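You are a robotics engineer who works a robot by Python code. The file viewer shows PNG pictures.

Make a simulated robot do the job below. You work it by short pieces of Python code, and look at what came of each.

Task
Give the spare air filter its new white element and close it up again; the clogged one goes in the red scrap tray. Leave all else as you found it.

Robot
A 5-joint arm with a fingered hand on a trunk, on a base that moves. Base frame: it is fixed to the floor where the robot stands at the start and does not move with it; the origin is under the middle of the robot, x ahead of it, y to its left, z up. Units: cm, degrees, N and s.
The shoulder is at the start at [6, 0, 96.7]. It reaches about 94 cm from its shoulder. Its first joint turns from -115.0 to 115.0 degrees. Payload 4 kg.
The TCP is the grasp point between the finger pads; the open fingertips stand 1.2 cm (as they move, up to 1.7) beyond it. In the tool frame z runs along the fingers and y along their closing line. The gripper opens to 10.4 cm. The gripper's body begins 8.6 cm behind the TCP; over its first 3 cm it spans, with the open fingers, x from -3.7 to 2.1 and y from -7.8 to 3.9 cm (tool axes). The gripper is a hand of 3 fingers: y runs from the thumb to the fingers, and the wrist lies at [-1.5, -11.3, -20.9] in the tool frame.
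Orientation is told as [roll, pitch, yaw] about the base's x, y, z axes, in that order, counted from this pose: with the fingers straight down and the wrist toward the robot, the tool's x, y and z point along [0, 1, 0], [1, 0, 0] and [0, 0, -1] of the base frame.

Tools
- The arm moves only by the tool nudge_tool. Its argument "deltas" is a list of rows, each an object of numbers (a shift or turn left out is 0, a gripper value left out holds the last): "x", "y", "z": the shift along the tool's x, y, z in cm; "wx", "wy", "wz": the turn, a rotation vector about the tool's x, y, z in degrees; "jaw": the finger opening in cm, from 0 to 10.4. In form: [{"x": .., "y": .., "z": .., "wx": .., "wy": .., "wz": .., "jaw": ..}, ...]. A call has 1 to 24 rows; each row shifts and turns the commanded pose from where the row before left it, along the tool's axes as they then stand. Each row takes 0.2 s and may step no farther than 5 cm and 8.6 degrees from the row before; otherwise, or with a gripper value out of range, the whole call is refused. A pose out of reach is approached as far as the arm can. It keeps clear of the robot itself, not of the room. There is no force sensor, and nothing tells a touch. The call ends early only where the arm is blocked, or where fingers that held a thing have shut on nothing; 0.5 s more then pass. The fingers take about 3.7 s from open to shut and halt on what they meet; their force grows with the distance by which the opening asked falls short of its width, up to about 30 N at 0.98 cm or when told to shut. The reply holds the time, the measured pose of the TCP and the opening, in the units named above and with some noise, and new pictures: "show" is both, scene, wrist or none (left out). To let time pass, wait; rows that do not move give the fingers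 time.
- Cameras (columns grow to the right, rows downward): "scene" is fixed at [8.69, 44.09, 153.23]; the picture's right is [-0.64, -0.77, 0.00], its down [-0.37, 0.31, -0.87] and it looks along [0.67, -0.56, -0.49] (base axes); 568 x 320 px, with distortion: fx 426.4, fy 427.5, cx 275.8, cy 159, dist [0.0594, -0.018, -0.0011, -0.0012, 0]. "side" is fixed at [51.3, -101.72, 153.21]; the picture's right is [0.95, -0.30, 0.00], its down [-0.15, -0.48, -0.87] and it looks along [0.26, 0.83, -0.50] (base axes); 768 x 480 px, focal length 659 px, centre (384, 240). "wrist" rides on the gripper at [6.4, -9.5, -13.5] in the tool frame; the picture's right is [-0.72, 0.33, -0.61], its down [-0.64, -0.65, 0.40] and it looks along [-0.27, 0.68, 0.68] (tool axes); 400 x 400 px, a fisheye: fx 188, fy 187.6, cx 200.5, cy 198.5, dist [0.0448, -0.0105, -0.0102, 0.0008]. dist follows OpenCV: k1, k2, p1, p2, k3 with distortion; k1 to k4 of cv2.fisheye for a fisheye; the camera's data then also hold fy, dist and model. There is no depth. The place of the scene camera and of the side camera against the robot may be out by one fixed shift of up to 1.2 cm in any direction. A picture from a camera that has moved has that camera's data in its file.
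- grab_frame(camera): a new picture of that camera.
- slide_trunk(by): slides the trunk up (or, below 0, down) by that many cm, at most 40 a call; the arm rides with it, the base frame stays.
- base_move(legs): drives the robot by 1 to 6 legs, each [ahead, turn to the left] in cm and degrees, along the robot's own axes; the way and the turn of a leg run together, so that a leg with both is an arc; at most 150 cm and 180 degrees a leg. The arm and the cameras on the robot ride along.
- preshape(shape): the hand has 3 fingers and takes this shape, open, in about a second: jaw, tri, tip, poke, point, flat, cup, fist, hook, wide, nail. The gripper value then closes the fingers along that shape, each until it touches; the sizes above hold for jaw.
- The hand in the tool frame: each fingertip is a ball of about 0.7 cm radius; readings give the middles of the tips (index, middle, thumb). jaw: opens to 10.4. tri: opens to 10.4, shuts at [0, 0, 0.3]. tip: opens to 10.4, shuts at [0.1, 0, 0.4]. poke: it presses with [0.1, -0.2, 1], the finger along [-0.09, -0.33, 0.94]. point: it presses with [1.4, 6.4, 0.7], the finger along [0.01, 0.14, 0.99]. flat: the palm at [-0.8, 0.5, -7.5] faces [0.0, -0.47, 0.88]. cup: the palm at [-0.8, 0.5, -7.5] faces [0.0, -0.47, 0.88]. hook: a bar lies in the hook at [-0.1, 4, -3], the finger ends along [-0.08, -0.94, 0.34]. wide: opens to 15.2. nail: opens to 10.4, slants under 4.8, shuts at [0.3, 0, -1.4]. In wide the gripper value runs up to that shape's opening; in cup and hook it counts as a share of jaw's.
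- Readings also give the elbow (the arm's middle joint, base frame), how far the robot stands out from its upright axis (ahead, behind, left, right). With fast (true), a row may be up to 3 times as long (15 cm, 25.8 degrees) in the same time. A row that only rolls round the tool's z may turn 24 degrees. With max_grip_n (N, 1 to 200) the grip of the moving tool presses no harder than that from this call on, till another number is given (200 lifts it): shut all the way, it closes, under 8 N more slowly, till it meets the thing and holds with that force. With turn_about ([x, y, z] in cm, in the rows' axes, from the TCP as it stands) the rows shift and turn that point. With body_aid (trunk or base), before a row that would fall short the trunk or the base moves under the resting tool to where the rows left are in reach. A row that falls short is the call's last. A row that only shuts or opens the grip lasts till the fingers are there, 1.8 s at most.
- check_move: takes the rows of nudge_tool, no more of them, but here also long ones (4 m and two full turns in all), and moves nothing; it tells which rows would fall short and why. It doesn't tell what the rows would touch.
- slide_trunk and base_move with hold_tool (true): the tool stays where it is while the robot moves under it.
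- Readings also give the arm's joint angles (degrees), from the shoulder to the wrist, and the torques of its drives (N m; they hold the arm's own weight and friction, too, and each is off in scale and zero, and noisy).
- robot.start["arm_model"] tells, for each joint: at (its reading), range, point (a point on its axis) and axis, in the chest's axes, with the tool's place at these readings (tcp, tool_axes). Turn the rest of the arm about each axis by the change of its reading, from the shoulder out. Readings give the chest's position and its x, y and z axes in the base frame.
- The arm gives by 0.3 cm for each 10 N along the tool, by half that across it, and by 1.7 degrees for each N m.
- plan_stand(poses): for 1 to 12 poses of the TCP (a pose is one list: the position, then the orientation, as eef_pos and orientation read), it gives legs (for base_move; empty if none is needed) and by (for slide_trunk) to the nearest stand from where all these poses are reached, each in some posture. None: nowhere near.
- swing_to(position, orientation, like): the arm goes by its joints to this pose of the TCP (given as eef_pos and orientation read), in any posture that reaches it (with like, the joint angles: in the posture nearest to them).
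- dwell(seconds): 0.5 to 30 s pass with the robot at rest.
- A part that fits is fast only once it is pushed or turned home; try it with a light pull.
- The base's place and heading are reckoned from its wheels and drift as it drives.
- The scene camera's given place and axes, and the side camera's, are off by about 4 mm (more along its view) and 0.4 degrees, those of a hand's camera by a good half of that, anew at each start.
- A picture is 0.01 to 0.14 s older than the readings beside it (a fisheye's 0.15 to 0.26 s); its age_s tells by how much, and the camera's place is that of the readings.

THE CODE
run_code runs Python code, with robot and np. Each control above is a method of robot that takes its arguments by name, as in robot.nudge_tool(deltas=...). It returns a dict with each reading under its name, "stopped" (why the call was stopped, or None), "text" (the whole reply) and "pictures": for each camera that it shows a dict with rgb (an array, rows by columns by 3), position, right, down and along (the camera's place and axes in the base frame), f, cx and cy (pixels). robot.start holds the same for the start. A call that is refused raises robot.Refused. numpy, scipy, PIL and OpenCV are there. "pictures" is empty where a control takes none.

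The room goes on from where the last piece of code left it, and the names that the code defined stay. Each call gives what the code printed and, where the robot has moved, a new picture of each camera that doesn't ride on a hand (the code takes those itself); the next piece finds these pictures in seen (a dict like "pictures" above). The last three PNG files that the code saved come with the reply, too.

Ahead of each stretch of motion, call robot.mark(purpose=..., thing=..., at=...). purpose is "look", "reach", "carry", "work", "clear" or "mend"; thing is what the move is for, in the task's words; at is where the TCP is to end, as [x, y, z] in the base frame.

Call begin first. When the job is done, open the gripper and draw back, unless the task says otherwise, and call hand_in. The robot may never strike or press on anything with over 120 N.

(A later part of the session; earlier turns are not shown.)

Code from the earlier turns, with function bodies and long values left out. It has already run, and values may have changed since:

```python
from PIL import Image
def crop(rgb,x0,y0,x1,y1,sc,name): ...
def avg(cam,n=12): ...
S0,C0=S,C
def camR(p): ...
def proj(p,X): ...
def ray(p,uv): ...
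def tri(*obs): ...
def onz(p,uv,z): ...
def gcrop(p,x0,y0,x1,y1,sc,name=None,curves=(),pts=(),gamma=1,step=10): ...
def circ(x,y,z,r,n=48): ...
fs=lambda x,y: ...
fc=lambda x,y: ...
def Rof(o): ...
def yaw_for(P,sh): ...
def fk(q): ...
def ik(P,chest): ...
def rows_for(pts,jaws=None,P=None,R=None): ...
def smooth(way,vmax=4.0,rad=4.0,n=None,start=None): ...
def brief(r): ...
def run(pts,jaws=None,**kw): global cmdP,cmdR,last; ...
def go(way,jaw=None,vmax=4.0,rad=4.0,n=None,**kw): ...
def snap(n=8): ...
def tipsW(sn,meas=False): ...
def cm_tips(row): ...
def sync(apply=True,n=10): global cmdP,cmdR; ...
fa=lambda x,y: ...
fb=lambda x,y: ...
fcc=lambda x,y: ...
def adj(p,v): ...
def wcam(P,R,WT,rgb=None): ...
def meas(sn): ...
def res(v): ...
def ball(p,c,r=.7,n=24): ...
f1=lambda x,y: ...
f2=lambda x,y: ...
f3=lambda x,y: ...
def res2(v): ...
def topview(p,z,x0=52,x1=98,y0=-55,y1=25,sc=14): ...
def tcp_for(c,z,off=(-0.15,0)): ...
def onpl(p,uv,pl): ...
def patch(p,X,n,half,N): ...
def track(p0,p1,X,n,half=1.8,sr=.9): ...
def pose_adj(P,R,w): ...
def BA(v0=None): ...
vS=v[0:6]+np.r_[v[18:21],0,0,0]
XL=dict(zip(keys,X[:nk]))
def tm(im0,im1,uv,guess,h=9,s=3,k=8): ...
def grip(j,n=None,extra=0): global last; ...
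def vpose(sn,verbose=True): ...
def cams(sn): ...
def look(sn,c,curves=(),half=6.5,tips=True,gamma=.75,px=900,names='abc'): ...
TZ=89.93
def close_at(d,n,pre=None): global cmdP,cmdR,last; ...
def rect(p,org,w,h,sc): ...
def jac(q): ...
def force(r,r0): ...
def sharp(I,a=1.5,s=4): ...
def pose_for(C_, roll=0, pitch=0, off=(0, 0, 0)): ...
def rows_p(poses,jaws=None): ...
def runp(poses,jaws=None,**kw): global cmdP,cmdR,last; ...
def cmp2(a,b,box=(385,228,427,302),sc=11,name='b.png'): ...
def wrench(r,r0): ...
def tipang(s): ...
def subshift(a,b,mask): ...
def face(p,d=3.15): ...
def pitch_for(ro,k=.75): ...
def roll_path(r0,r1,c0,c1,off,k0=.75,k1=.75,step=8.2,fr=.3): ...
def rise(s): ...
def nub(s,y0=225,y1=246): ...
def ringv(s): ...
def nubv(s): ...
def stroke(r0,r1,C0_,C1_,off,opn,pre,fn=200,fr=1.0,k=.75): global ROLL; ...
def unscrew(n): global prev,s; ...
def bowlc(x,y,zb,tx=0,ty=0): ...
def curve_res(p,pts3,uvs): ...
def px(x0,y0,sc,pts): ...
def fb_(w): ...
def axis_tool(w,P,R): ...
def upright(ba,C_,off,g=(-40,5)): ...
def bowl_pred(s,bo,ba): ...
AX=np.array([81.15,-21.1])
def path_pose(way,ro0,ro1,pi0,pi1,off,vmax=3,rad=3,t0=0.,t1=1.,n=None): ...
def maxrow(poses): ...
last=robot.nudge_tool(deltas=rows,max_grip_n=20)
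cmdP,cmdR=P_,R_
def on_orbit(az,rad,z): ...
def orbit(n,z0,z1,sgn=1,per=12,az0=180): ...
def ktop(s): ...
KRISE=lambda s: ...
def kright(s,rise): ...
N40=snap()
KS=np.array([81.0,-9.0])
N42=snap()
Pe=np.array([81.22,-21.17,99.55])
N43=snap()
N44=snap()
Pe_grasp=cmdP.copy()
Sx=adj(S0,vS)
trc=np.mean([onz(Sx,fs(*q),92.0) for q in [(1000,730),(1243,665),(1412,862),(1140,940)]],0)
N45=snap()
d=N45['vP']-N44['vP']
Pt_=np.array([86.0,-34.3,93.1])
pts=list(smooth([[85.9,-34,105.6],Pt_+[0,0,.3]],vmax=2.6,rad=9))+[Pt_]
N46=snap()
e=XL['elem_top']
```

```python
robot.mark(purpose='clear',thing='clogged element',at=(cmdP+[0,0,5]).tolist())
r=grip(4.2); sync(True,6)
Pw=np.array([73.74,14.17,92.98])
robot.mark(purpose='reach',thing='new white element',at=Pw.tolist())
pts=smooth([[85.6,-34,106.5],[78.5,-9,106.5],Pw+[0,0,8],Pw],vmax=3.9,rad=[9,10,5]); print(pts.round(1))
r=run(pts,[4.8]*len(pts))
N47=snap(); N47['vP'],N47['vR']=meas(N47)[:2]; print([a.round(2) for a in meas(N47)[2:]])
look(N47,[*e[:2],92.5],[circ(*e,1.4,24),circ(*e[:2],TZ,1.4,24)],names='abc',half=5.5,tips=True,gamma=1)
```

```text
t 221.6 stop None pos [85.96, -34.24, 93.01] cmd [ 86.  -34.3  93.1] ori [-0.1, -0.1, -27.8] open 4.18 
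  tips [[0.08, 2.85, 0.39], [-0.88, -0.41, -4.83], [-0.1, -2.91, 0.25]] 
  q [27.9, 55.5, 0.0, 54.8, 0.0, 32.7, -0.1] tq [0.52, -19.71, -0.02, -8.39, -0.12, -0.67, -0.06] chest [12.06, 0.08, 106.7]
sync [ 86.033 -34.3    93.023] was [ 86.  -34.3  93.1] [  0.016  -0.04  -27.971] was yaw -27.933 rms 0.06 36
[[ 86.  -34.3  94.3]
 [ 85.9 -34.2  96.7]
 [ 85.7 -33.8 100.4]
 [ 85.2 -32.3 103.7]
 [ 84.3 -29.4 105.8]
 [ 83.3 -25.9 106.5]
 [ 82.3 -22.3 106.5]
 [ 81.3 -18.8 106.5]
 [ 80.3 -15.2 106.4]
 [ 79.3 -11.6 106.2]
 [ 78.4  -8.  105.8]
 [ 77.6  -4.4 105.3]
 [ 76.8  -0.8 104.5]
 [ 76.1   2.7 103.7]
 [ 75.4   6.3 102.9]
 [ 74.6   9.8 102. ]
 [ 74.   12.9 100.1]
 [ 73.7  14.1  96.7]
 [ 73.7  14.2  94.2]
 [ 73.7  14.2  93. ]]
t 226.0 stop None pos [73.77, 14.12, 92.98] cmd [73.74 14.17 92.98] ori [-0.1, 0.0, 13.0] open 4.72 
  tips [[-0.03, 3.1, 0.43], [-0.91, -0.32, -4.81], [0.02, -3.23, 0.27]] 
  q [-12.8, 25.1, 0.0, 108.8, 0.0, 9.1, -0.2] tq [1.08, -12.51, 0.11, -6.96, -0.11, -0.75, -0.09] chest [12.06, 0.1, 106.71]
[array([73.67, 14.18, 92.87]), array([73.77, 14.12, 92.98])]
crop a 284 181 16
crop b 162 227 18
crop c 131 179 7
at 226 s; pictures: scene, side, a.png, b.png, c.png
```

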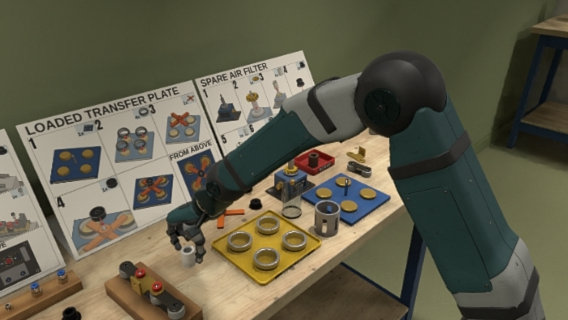

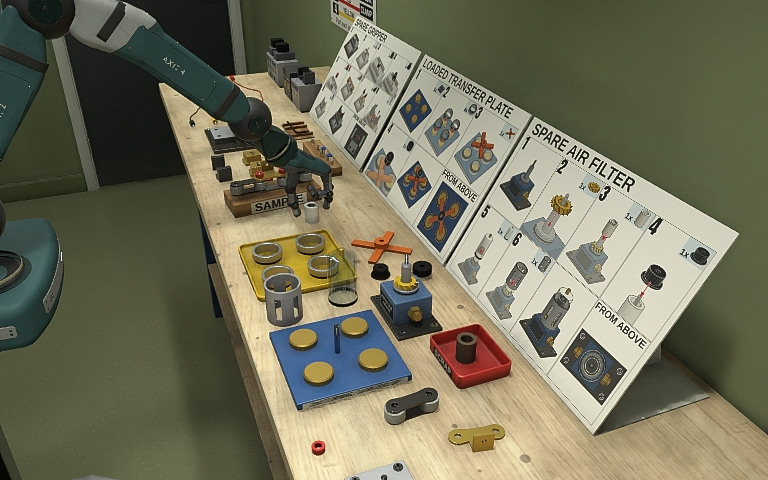

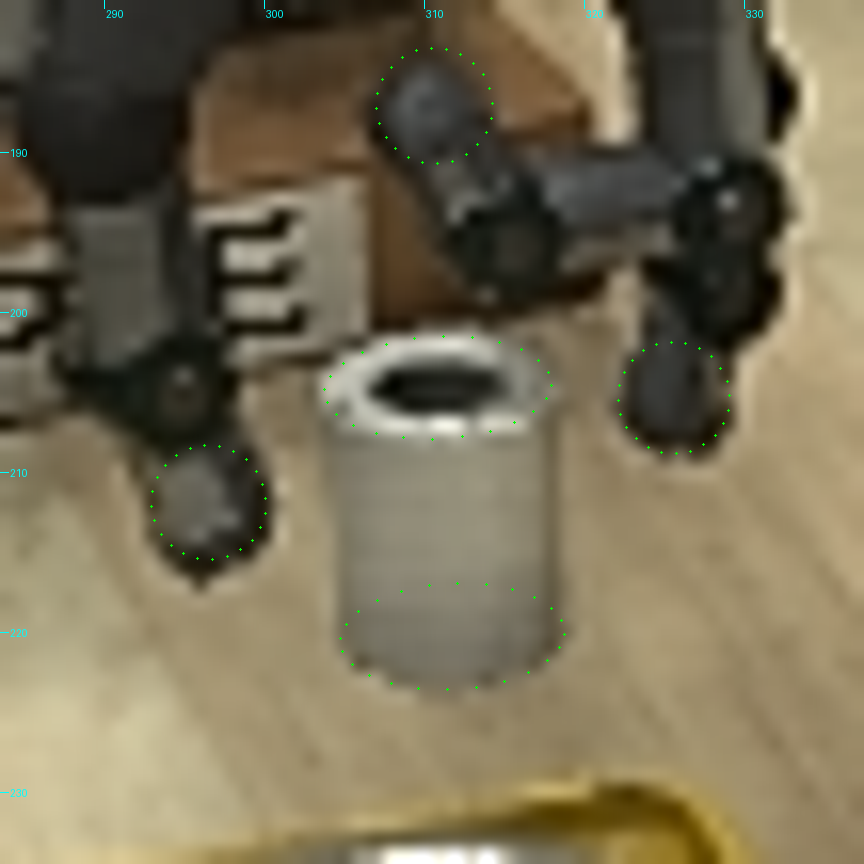

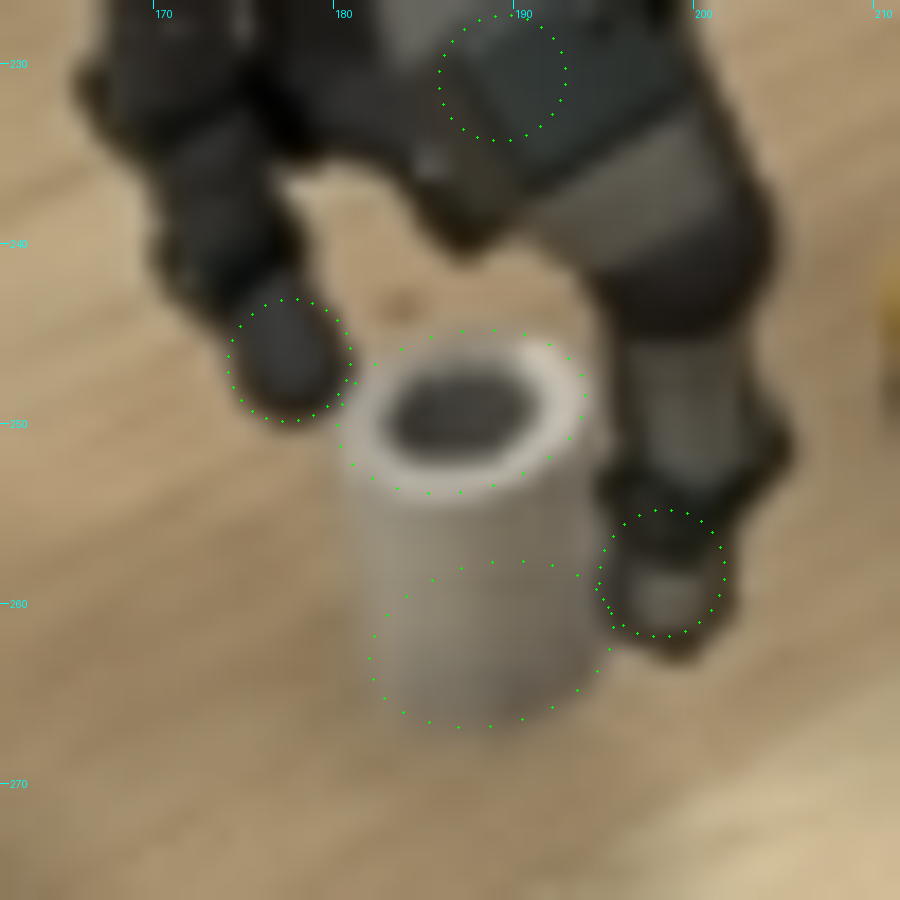

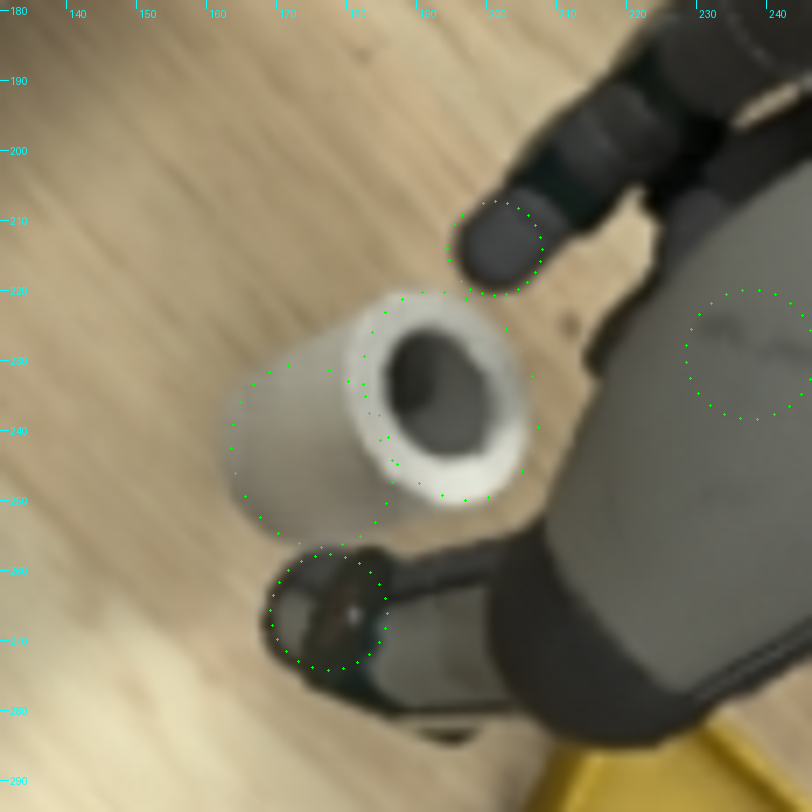

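```python
try: vpose(N47)
except Exception as ex: print(ex)
Xe=onz(cams(N47)[2],(192.8,234.8),93.42); print(Xe,N47['vR'].T@(Xe-N47['vP']))
dx=float(np.clip((N47['vR'].T@(Xe-N47['vP']))[0],0,.18))
r=close_at(cmdR@[dx,-.04,0],8,pre=3.4)
N48=snap(); 
robot.mark(purpose='carry',thing='new white element, onto the stem of the filter',at=Pe_grasp.tolist())
Ph=np.array([81.17,-21.17,104.9])
pts=smooth([cmdP+[0,0,10],[79.3,-9,107],Ph+[0,0,2.5],Ph],vmax=3.6,rad=[7,8,2.4]); pts=list(pts)+[pts[-1]]; print(np.round(pts,1))
r=run(pts)
N49=snap(); vpose(N49)
look(N49,[*AX,101],[circ(*AX,105.35,1.4,24),circ(*AX,101.9,1.4,24),circ(*AX,99.3,.72,16)],names='abc',half=6.5,tips=False,gamma=.9)
```

```text
vpose [73.803 14.085 93.054] minus cmd [ 0.063 -0.085  0.074] [-0.18  0.02 13.02] n 3 rms 0.22 | readings-cmd [array([-0.07,  0.01, -0.11]), array([ 0.03, -0.05,  0.  ])]
[73.59136616 14.27773088 93.42      ] [ 0.23397966 -0.16290248 -0.3667935 ]
t 227.9 stop None pos [73.7, 14.28, 92.99] cmd [73.66 14.34 92.98] ori [0.0, -0.1, 13.0] open 2.64 
  tips [[-0.01, 1.92, 0.47], [-0.9, -0.33, -5.34], [-0.01, -2.08, 0.21]] 
  q [-12.9, 25.2, 0.0, 108.7, 0.0, 9.0, -0.1] tq [0.79, -12.87, -0.08, -7.41, -0.08, -0.69, -0.08] chest [12.06, 0.09, 106.7]
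[[ 73.7  14.3  94.2]
 [ 73.7  14.3  96.5]
 [ 73.8  13.6 100. ]
 [ 74.4  11.4 102.7]
 [ 75.1   8.3 104. ]
 [ 75.9   4.9 104.6]
 [ 76.8   1.5 105.2]
 [ 77.6  -1.9 105.8]
 [ 78.4  -5.3 106.3]
 [ 79.1  -8.8 106.7]
 [ 79.8 -12.2 107. ]
 [ 80.3 -15.7 107.2]
 [ 80.9 -19.2 107.3]
 [ 81.1 -21.  106.1]
 [ 81.2 -21.2 104.9]
 [ 81.2 -21.2 104.9]]
t 231.4 stop None pos [81.38, -21.15, 104.87] cmd [ 81.17 -21.17 104.9 ] ori [0.1, 0.1, -19.8] open 2.64 
  tips [[-0.01, 1.92, 0.47], [-0.89, -0.22, -5.81], [-0.01, -2.08, 0.21]] 
  q [19.8, 30.8, 0.0, 78.2, 0.0, 34.1, 0.1] tq [0.62, -15.92, -0.19, -8.43, -0.11, -0.79, -0.1] chest [12.06, 0.08, 106.7]
vpose [ 81.393 -21.114 104.756] minus cmd [ 0.223  0.056 -0.144] [  0.08   0.1  -19.86] n 43 rms 0.49 | readings-cmd [array([ 0.19,  0.18, -0.05]), array([ 0.21,  0.02, -0.03])]
crop a 364 212 10
crop b 265 127 18
crop c 113 187 7
at 231 s; pictures: scene, side, a.png, b.png, c.png
```

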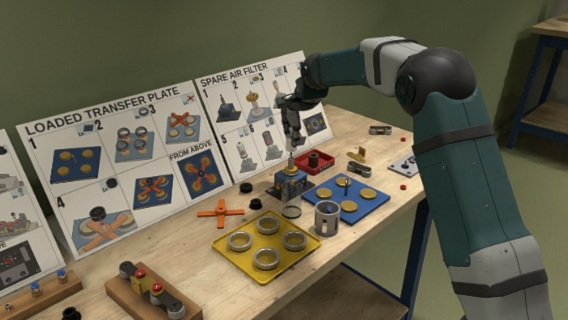

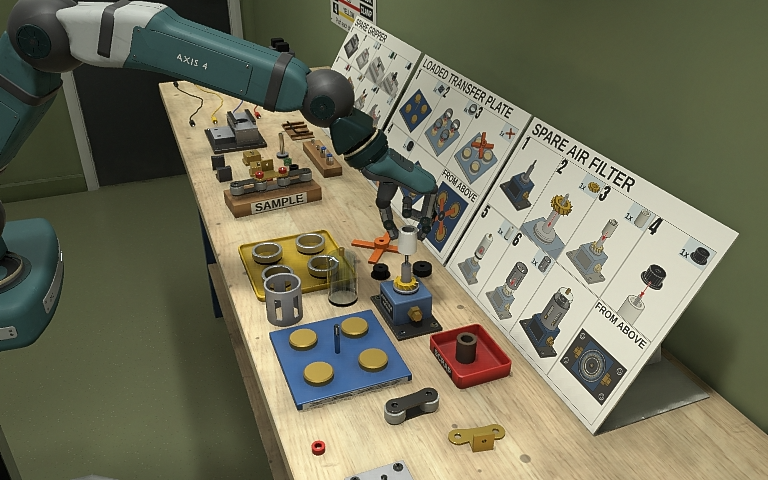

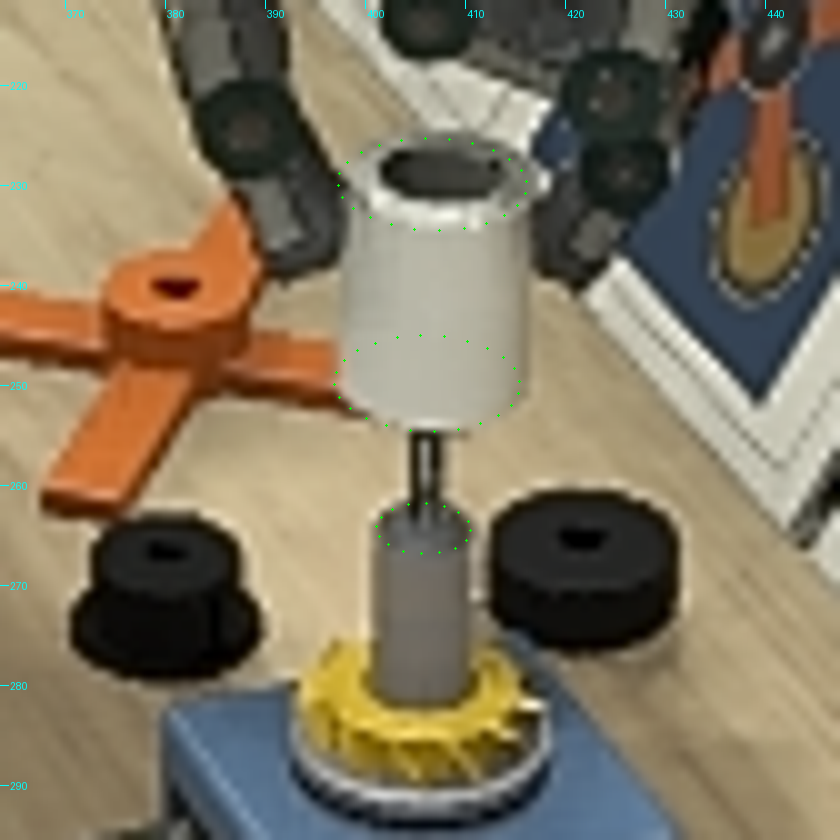

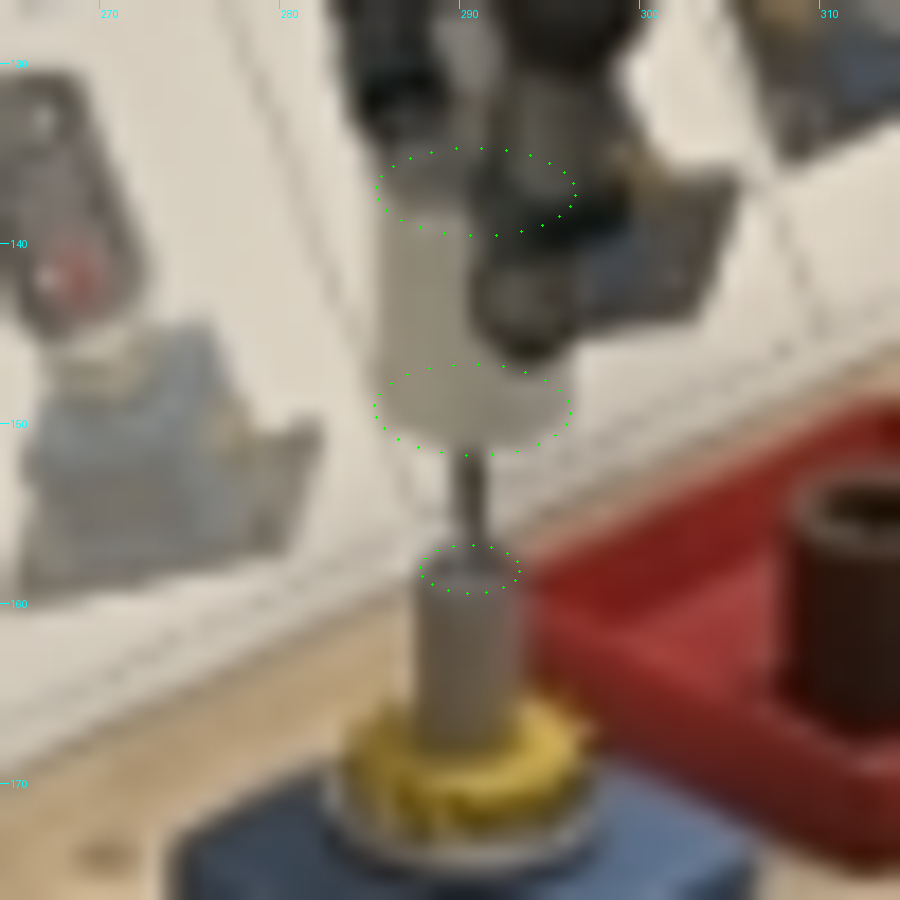

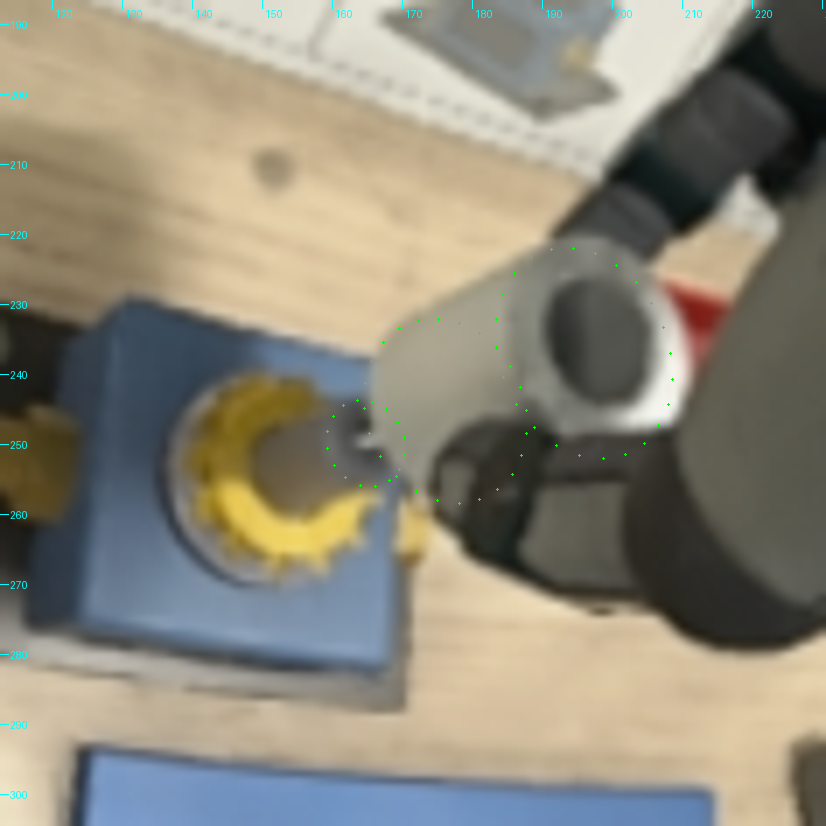

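```python
sync(True,8)
lag=N49['vP']-cmdP; print('lag',lag)
tx=np.array([81.22,-21.1])-.5*lag[:2]
pts=smooth([[*tx,103.6],[*tx,101.4]],n=7,rad=.6)
r=run(pts); print(wrench(r,N45['r']))
N50=snap(); vpose(N50)
look(N50,[*AX,100],[circ(*AX,101.9,1.4,24),circ(*AX,98.45,1.4,24)],names='a-c',half=5.5,tips=False,gamma=.9)
```

```text
sync [ 81.216 -21.15  104.973] was [ 81.17 -21.17 104.9 ] [ -0.006   0.002 -19.854] was yaw -19.835 rms 0.06 48
lag [ 0.177696    0.03545511 -0.21778251]
t 233.2 stop None pos [80.98, -21.1, 101.22] cmd [ 81.13 -21.12 101.4 ] ori [0.0, -0.1, -19.9] open 2.6 
  tips [[-0.01, 1.92, 0.47], [-0.89, -0.22, -5.81], [0.1, -1.93, 0.2]] 
  q [19.9, 32.0, 0.0, 82.4, 0.0, 28.6, 0.0] tq [0.78, -14.89, -0.16, -7.05, -0.09, -0.03, -0.08] chest [12.09, 0.08, 106.7]
[-2.61  1.11 -0.5  -0.01 -0.04 -0.06]
vpose [ 81.122 -21.091 101.094] minus cmd [-0.009  0.027 -0.306] [  0.03  -0.07 -19.84] n 39 rms 0.55 | readings-cmd [array([-0.08, -0.04, -0.17]), array([-0.15,  0.02, -0.18])]
crop a 369 224 12
crop c 130 182 8
at 233 s; pictures: scene, side, a.png, c.png
```

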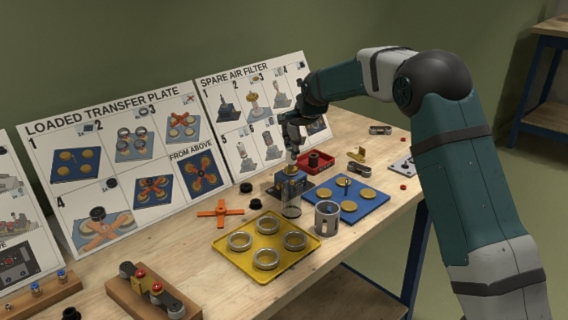

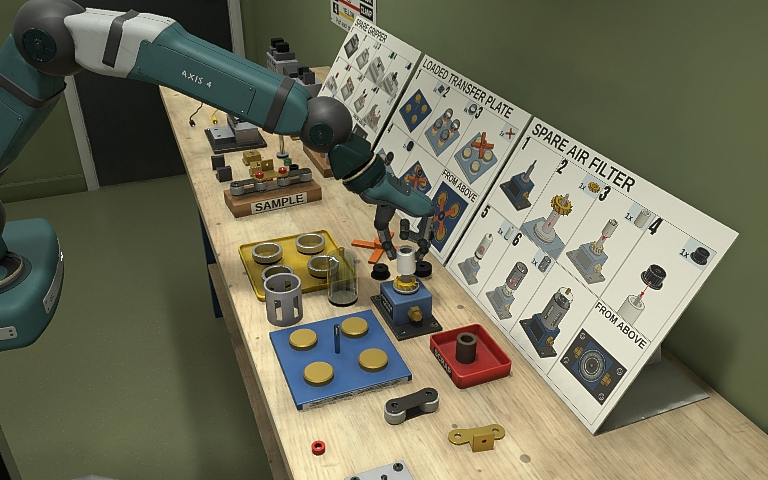

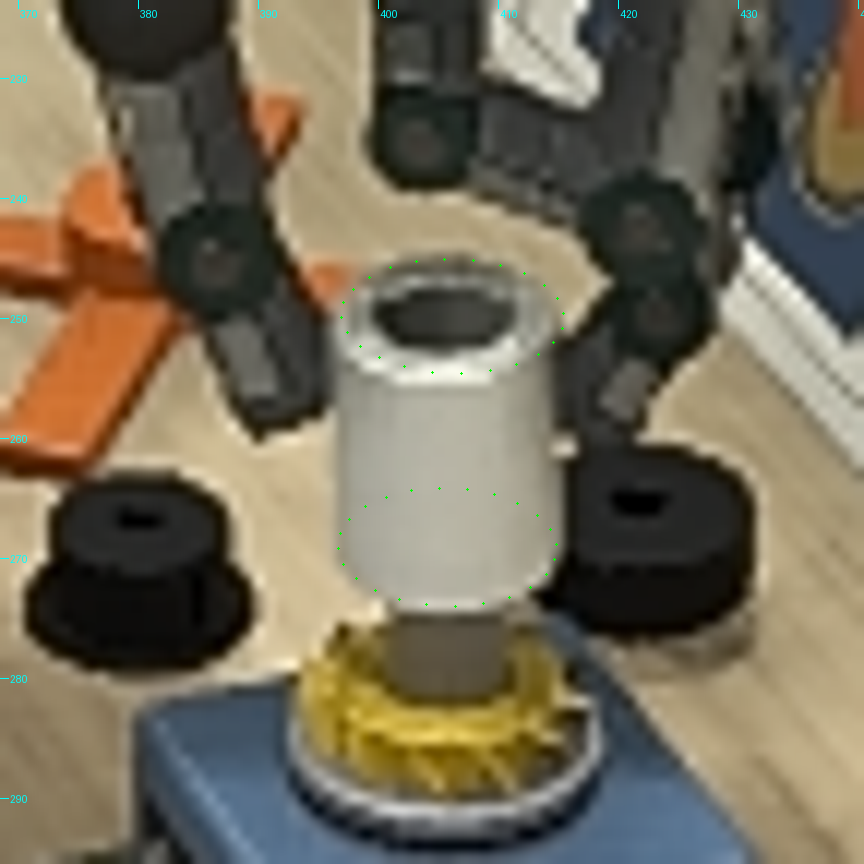

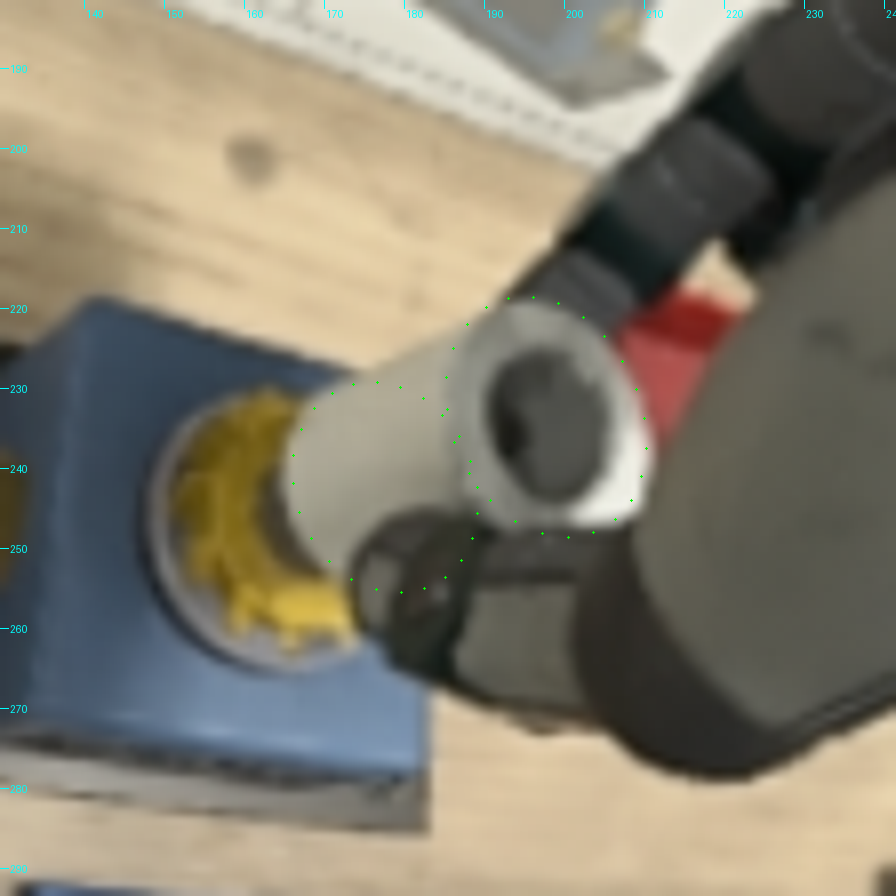

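```python
pts=list(smooth([[81.22,-21.12,100.9],[81.22,-21.12,99.38]],n=5,rad=.3)); pts.append(pts[-1])
r=run(pts); print(wrench(r,N44['r']))
N51=snap(); vpose(N51)
look(N51,[*AX,99],[circ(*AX,100,1.4,24),circ(*AX,96.55,1.4,24)],names='a-c',half=5.5,tips=False,gamma=.9)
```

```text
t 234.5 stop None pos [81.25, -21.02, 99.4] cmd [ 81.22 -21.12  99.38] ori [0.0, 0.0, -19.8] open 2.74 
  tips [[-0.01, 1.92, 0.47], [-0.89, -0.22, -5.81], [0.1, -1.93, 0.2]] 
  q [19.9, 33.4, 0.0, 83.2, 0.0, 26.4, 0.0] tq [1.79, -14.82, -0.08, -7.55, -0.11, -0.1, -0.14] chest [12.07, 0.1, 106.71]
[-1.81 -1.09 -0.82  0.01  0.03  0.01]
vpose [ 81.238 -21.095  99.276] minus cmd [ 0.018  0.025 -0.104] [  0.02   0.   -19.83] n 35 rms 0.52 | readings-cmd [array([0.  , 0.08, 0.15]), array([0.03, 0.1 , 0.02])]
crop a 370 231 12
crop c 133 179 7
at 235 s; pictures: scene, side, a.png, c.png
```

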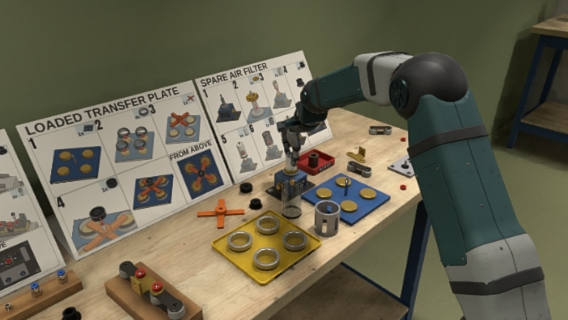

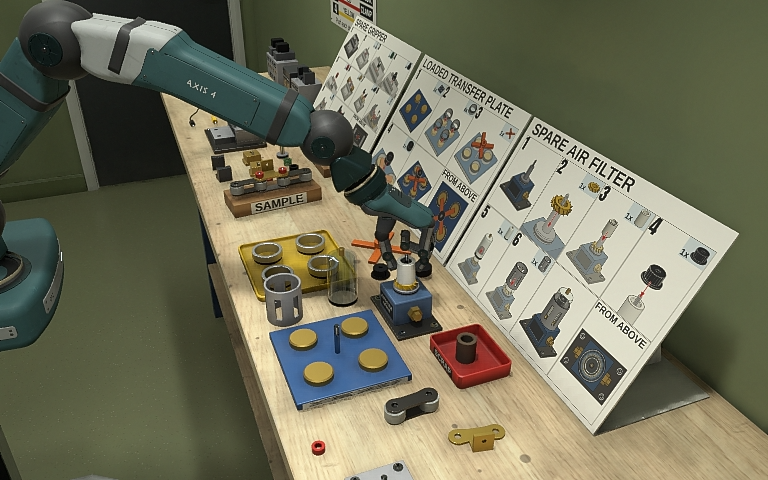

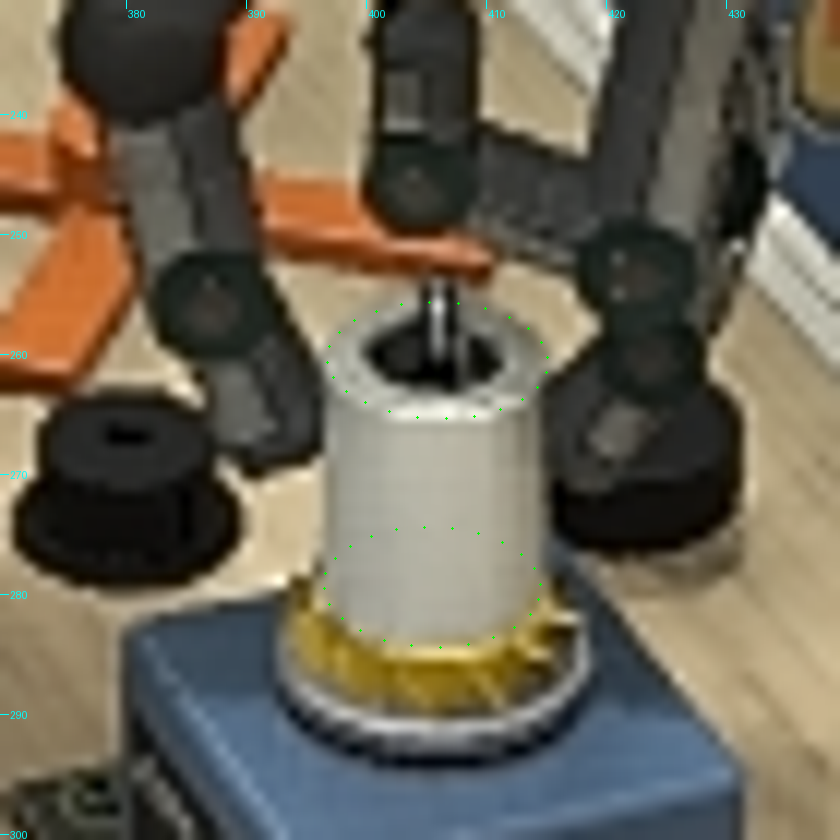

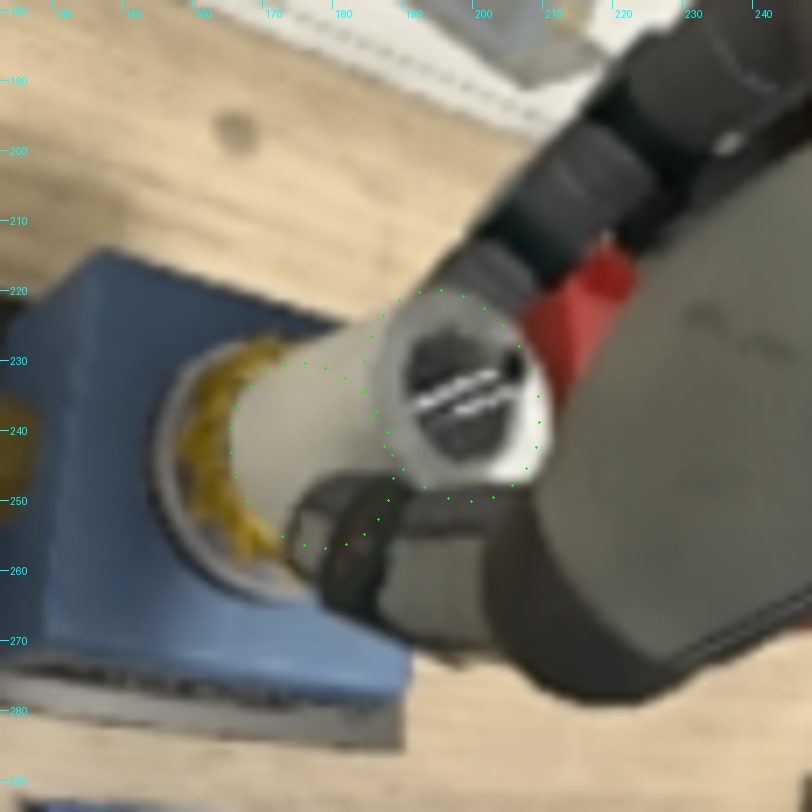

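```python
robot.mark(purpose='clear',thing='new white element',at=(cmdP+[0,0,5]).tolist())
r=grip(4.2); N52=snap(); vpose(N52); sync(True,6)
Pk=np.array([80.98,-8.99,91.68])
robot.mark(purpose='reach',thing='black knob',at=Pk.tolist())
pts=list(smooth([[81.2,-21.1,105],[81.0,-9,104.5],Pk],vmax=2.8,rad=[3,7])); pts.append(pts[-1])
r=run(pts,[4.1]*len(pts))
N53=snap(); vpose(N53); print(N42['vP'],N53['vP']-N42['vP'])
KS=np.array([80.87,-8.97])
look(N53,[*KS,91.5],[circ(*KS,TZ+1.65,1.3,24),circ(*KS,TZ,1.7,24)],names='--c',half=5,tips=True,gamma=.7)
im=Image.new('RGB',(1120,880)); im.paste(gcrop(N42['S'],388,245,423,300,16),(0,0)); im.paste(gcrop(N53['S'],388,245,423,300,16),(560,0)); im.save('a.png')
```

```text
t 235.7 stop None pos [81.18, -21.27, 99.46] cmd [ 81.22 -21.12  99.38] ori [0.0, 0.1, -19.9] open 4.27 
  tips [[0.0, 2.79, 0.36], [-0.92, -0.46, -4.75], [0.14, -2.76, 0.27]] 
  q [19.9, 33.4, 0.0, 83.3, 0.0, 26.4, 0.0] tq [0.38, -15.59, -0.04, -8.35, -0.11, -0.7, -0.04] chest [12.06, 0.08, 106.7]
vpose [ 81.153 -21.192  99.107] minus cmd [-0.067 -0.072 -0.273] [ -0.02   0.05 -19.88] n 35 rms 0.62 | readings-cmd [array([ 0.  , -0.04, -0.04]), array([-0.04, -0.15,  0.08])]
sync [ 81.168 -21.165  99.326] was [ 81.22 -21.12  99.38] [ -0.026   0.087 -19.724] was yaw -19.78 rms 0.127 36
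t 238.5 stop None pos [81.03, -9.06, 91.79] cmd [80.98 -8.99 91.68] ori [-0.1, -0.2, -9.4] open 4.23 
  tips [[0.05, 2.69, 0.37], [-0.88, -0.38, -4.71], [0.07, -2.87, 0.32]] 
  q [9.6, 34.6, 0.0, 95.1, 0.0, 13.1, -0.1] tq [0.85, -15.39, -0.09, -7.42, -0.09, -0.72, -0.04] chest [12.06, 0.09, 106.71]
vpose [81.009 -8.972 91.764] minus cmd [0.029 0.018 0.084] [-0.05 -0.16 -9.37] n 28 rms 0.57 | readings-cmd [array([-0.04,  0.09,  0.01]), array([ 0.05, -0.07,  0.11])]
[80.93184499 -8.98708877 91.41792905] [0.07727235 0.01524866 0.34576511]
crop c 137 184 8
at 239 s; pictures: scene, side, c.png, a.png
```

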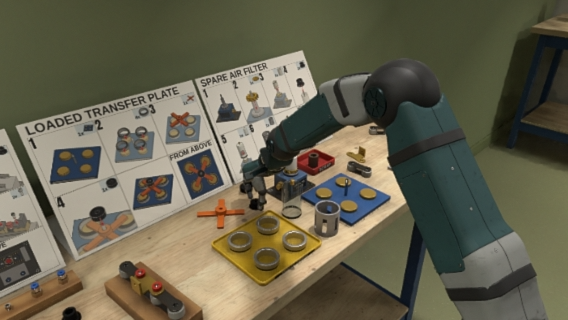

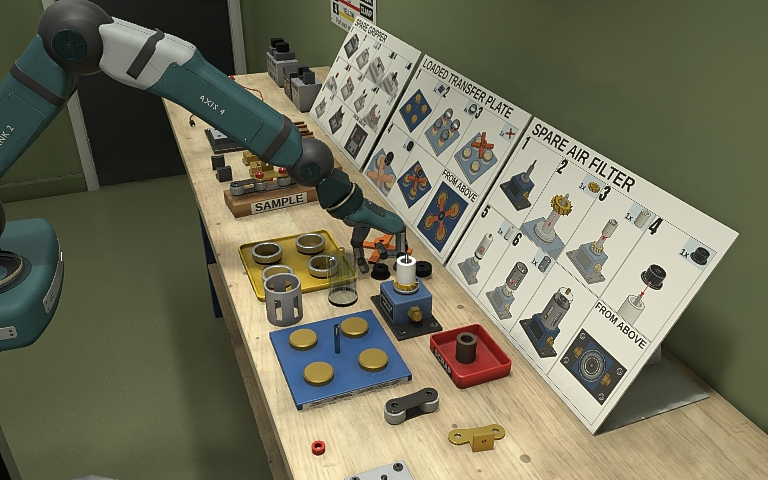

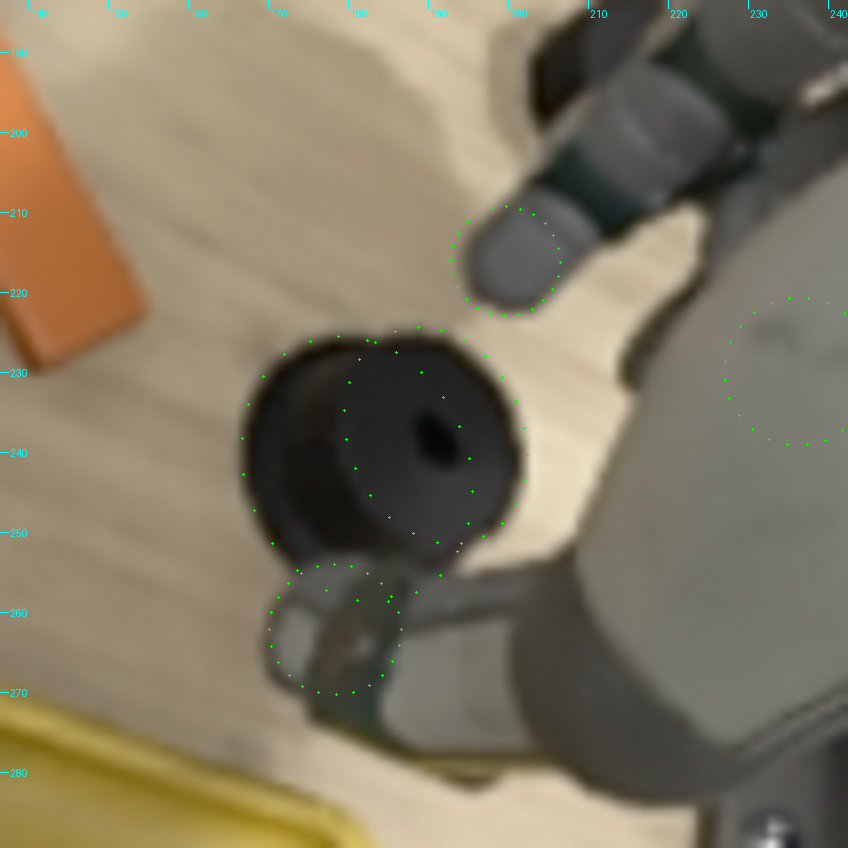

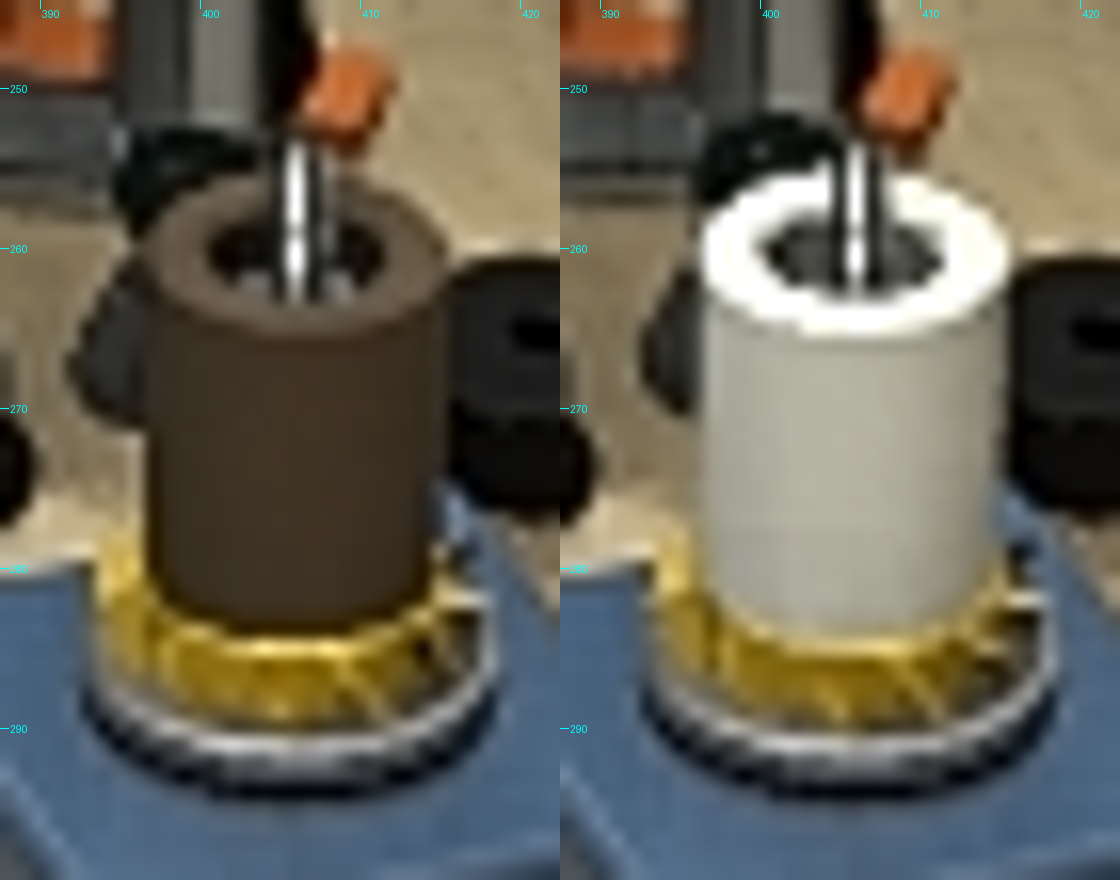

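```python
import inspect
s=snap(); vpose(s)
look(s,[KS[0],KS[1],91],curves=[circ(KS[0],KS[1],TZ+1.65,1.3,40),circ(KS[0],KS[1],TZ,1.7,40)],half=5)
print(N42['vP'],N42['P'],N42['r']['fingertips'],N42['r']['opening']);print(N40['vP'],N40['P'],N40['r']['fingertips'],N40['r']['opening'])
```

```text
vpose [81.009 -8.972 91.764] minus cmd [0.029 0.018 0.084] [-0.05 -0.16 -9.37] n 28 rms 0.57 | readings-cmd [array([-0.04,  0.09,  0.01]), array([ 0.05, -0.07,  0.11])]
crop a 352 241 16
crop b 236 183 23
crop c 135 187 8
[80.93184499 -8.98708877 91.41792905] [81.05 -9.   91.66] [[-0.01, 2.77, 0.37], [-0.89, -0.32, -4.87], [0.04, -2.85, 0.35]] 4.14
[ 81.11567544 -21.13714796 104.28565284] [ 81.20675002 -21.1411735  104.7       ] [[-0.02, 1.8, 0.42], [-0.89, -0.27, -5.89], [0.08, -1.93, 0.33]] 2.45
at 239 s; pictures: a.png, b.png, c.png
```

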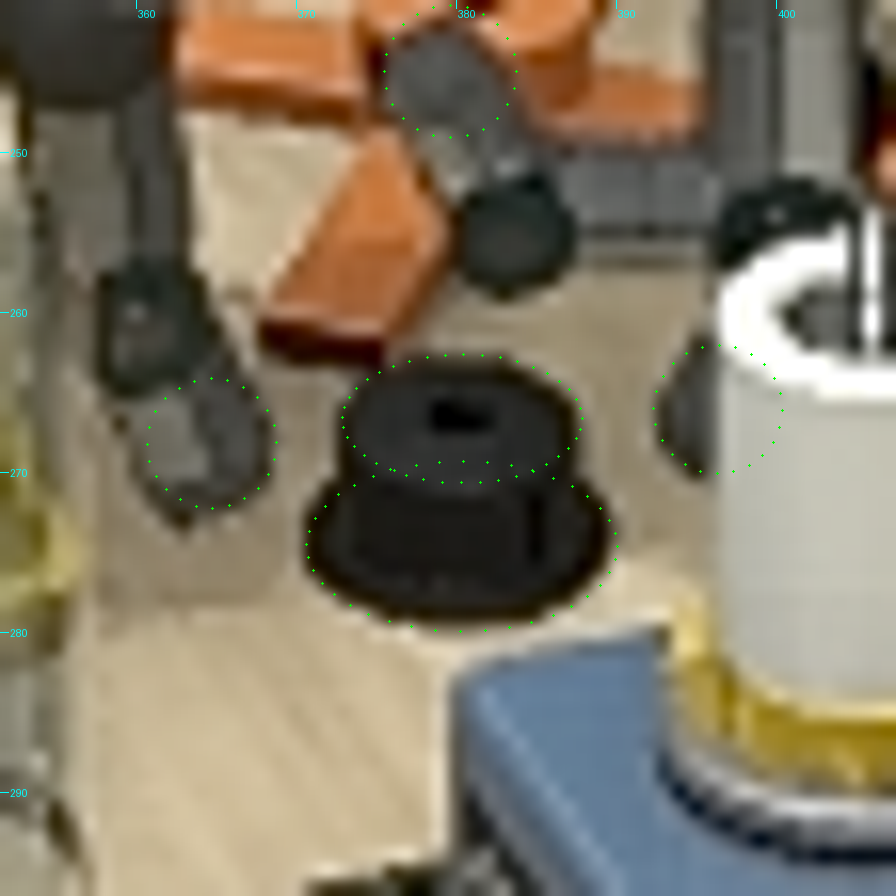

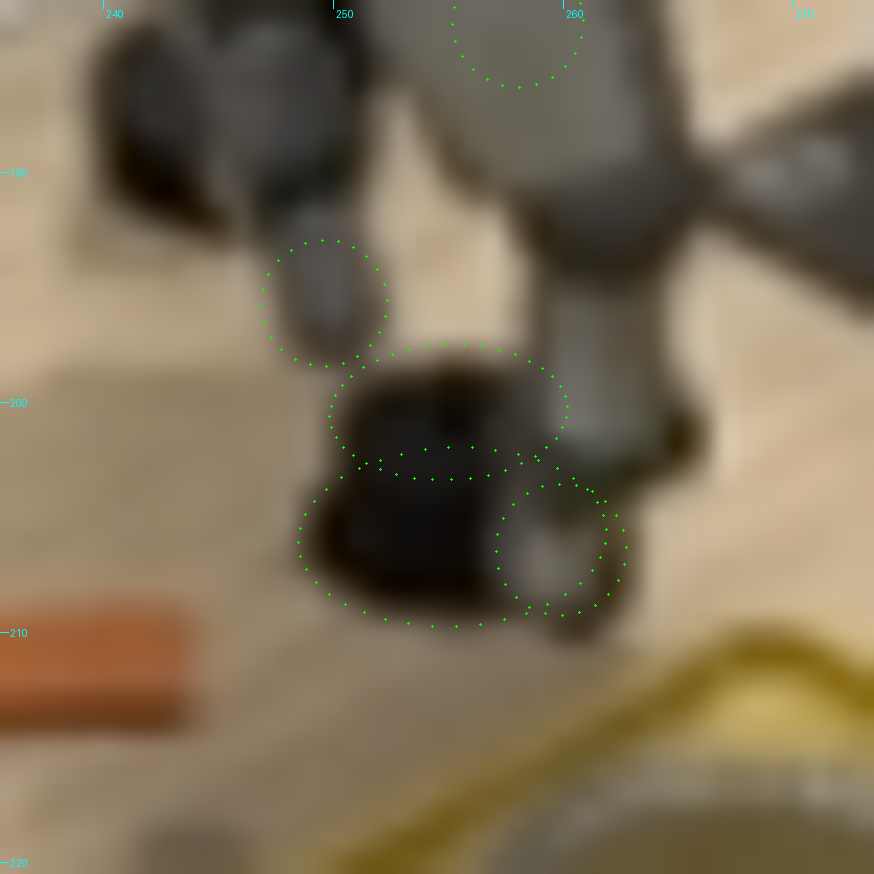

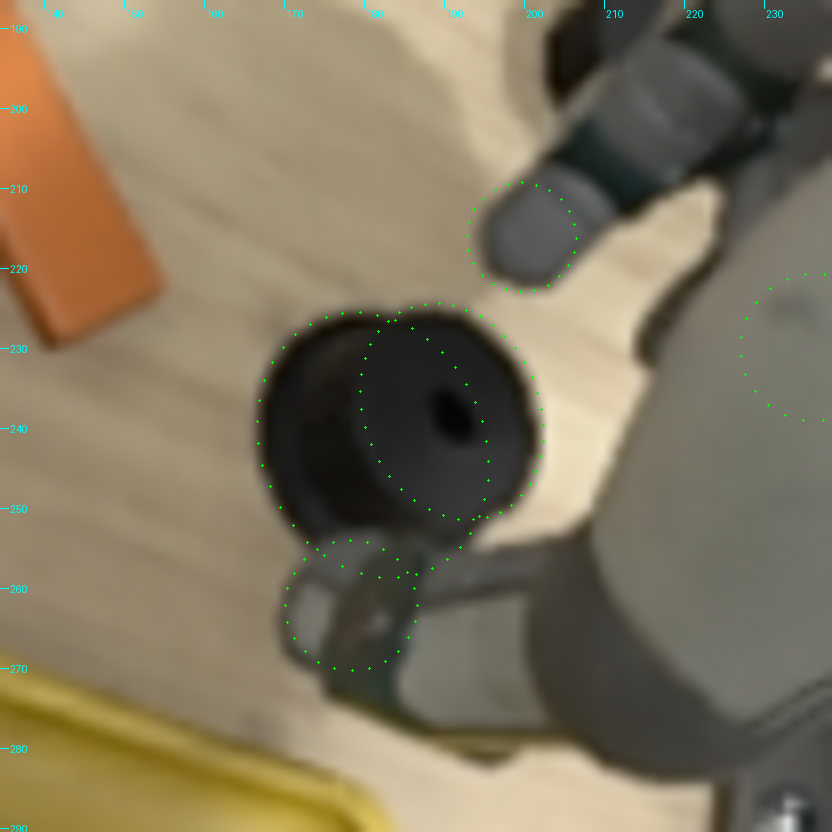

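```python
sync(True,6)
robot.mark(purpose="reach",thing="element's retaining knob",at=[80.9,-9.0,91.45])
close_at([-.08,0,-.25],8,pre=3.1)
N54=snap(); vpose(N54); print(last['fingertips'],last['opening'])
look(N54,[KS[0],KS[1],91],curves=[circ(KS[0],KS[1],TZ+1.65,1.3,40),circ(KS[0],KS[1],TZ,1.7,40)],half=5,names='a-c')
```

```text
sync [81.035 -8.98  91.655] was [80.98 -8.99 91.68] [ 0.079 -0.128 -9.545] was yaw -9.46 rms 0.055 36
t 240.4 stop None pos [81.08, -8.92, 91.53] cmd [80.95 -8.98 91.41] ori [-0.1, -0.2, -9.4] open 2.35 
  tips [[-0.07, 1.63, 0.44], [-1.0, -0.43, -5.29], [-0.01, -1.99, 0.27]] 
  q [9.5, 34.7, 0.0, 95.4, 0.0, 12.7, -0.1] tq [0.52, -15.17, -0.28, -7.64, -0.12, -0.7, -0.08] chest [12.06, 0.09, 106.7]
vpose [80.925 -8.963 91.29 ] minus cmd [-0.03   0.016 -0.115] [-0.06 -0.23 -9.38] n 28 rms 0.56 | readings-cmd [array([-0.08,  0.09,  0.1 ]), array([0.13, 0.06, 0.12])]
[[-0.07, 1.63, 0.44], [-1.0, -0.43, -5.29], [-0.01, -1.99, 0.27]] 2.35
crop a 352 241 16
crop c 138 184 8
at 240 s; pictures: scene, side, a.png, c.png
```

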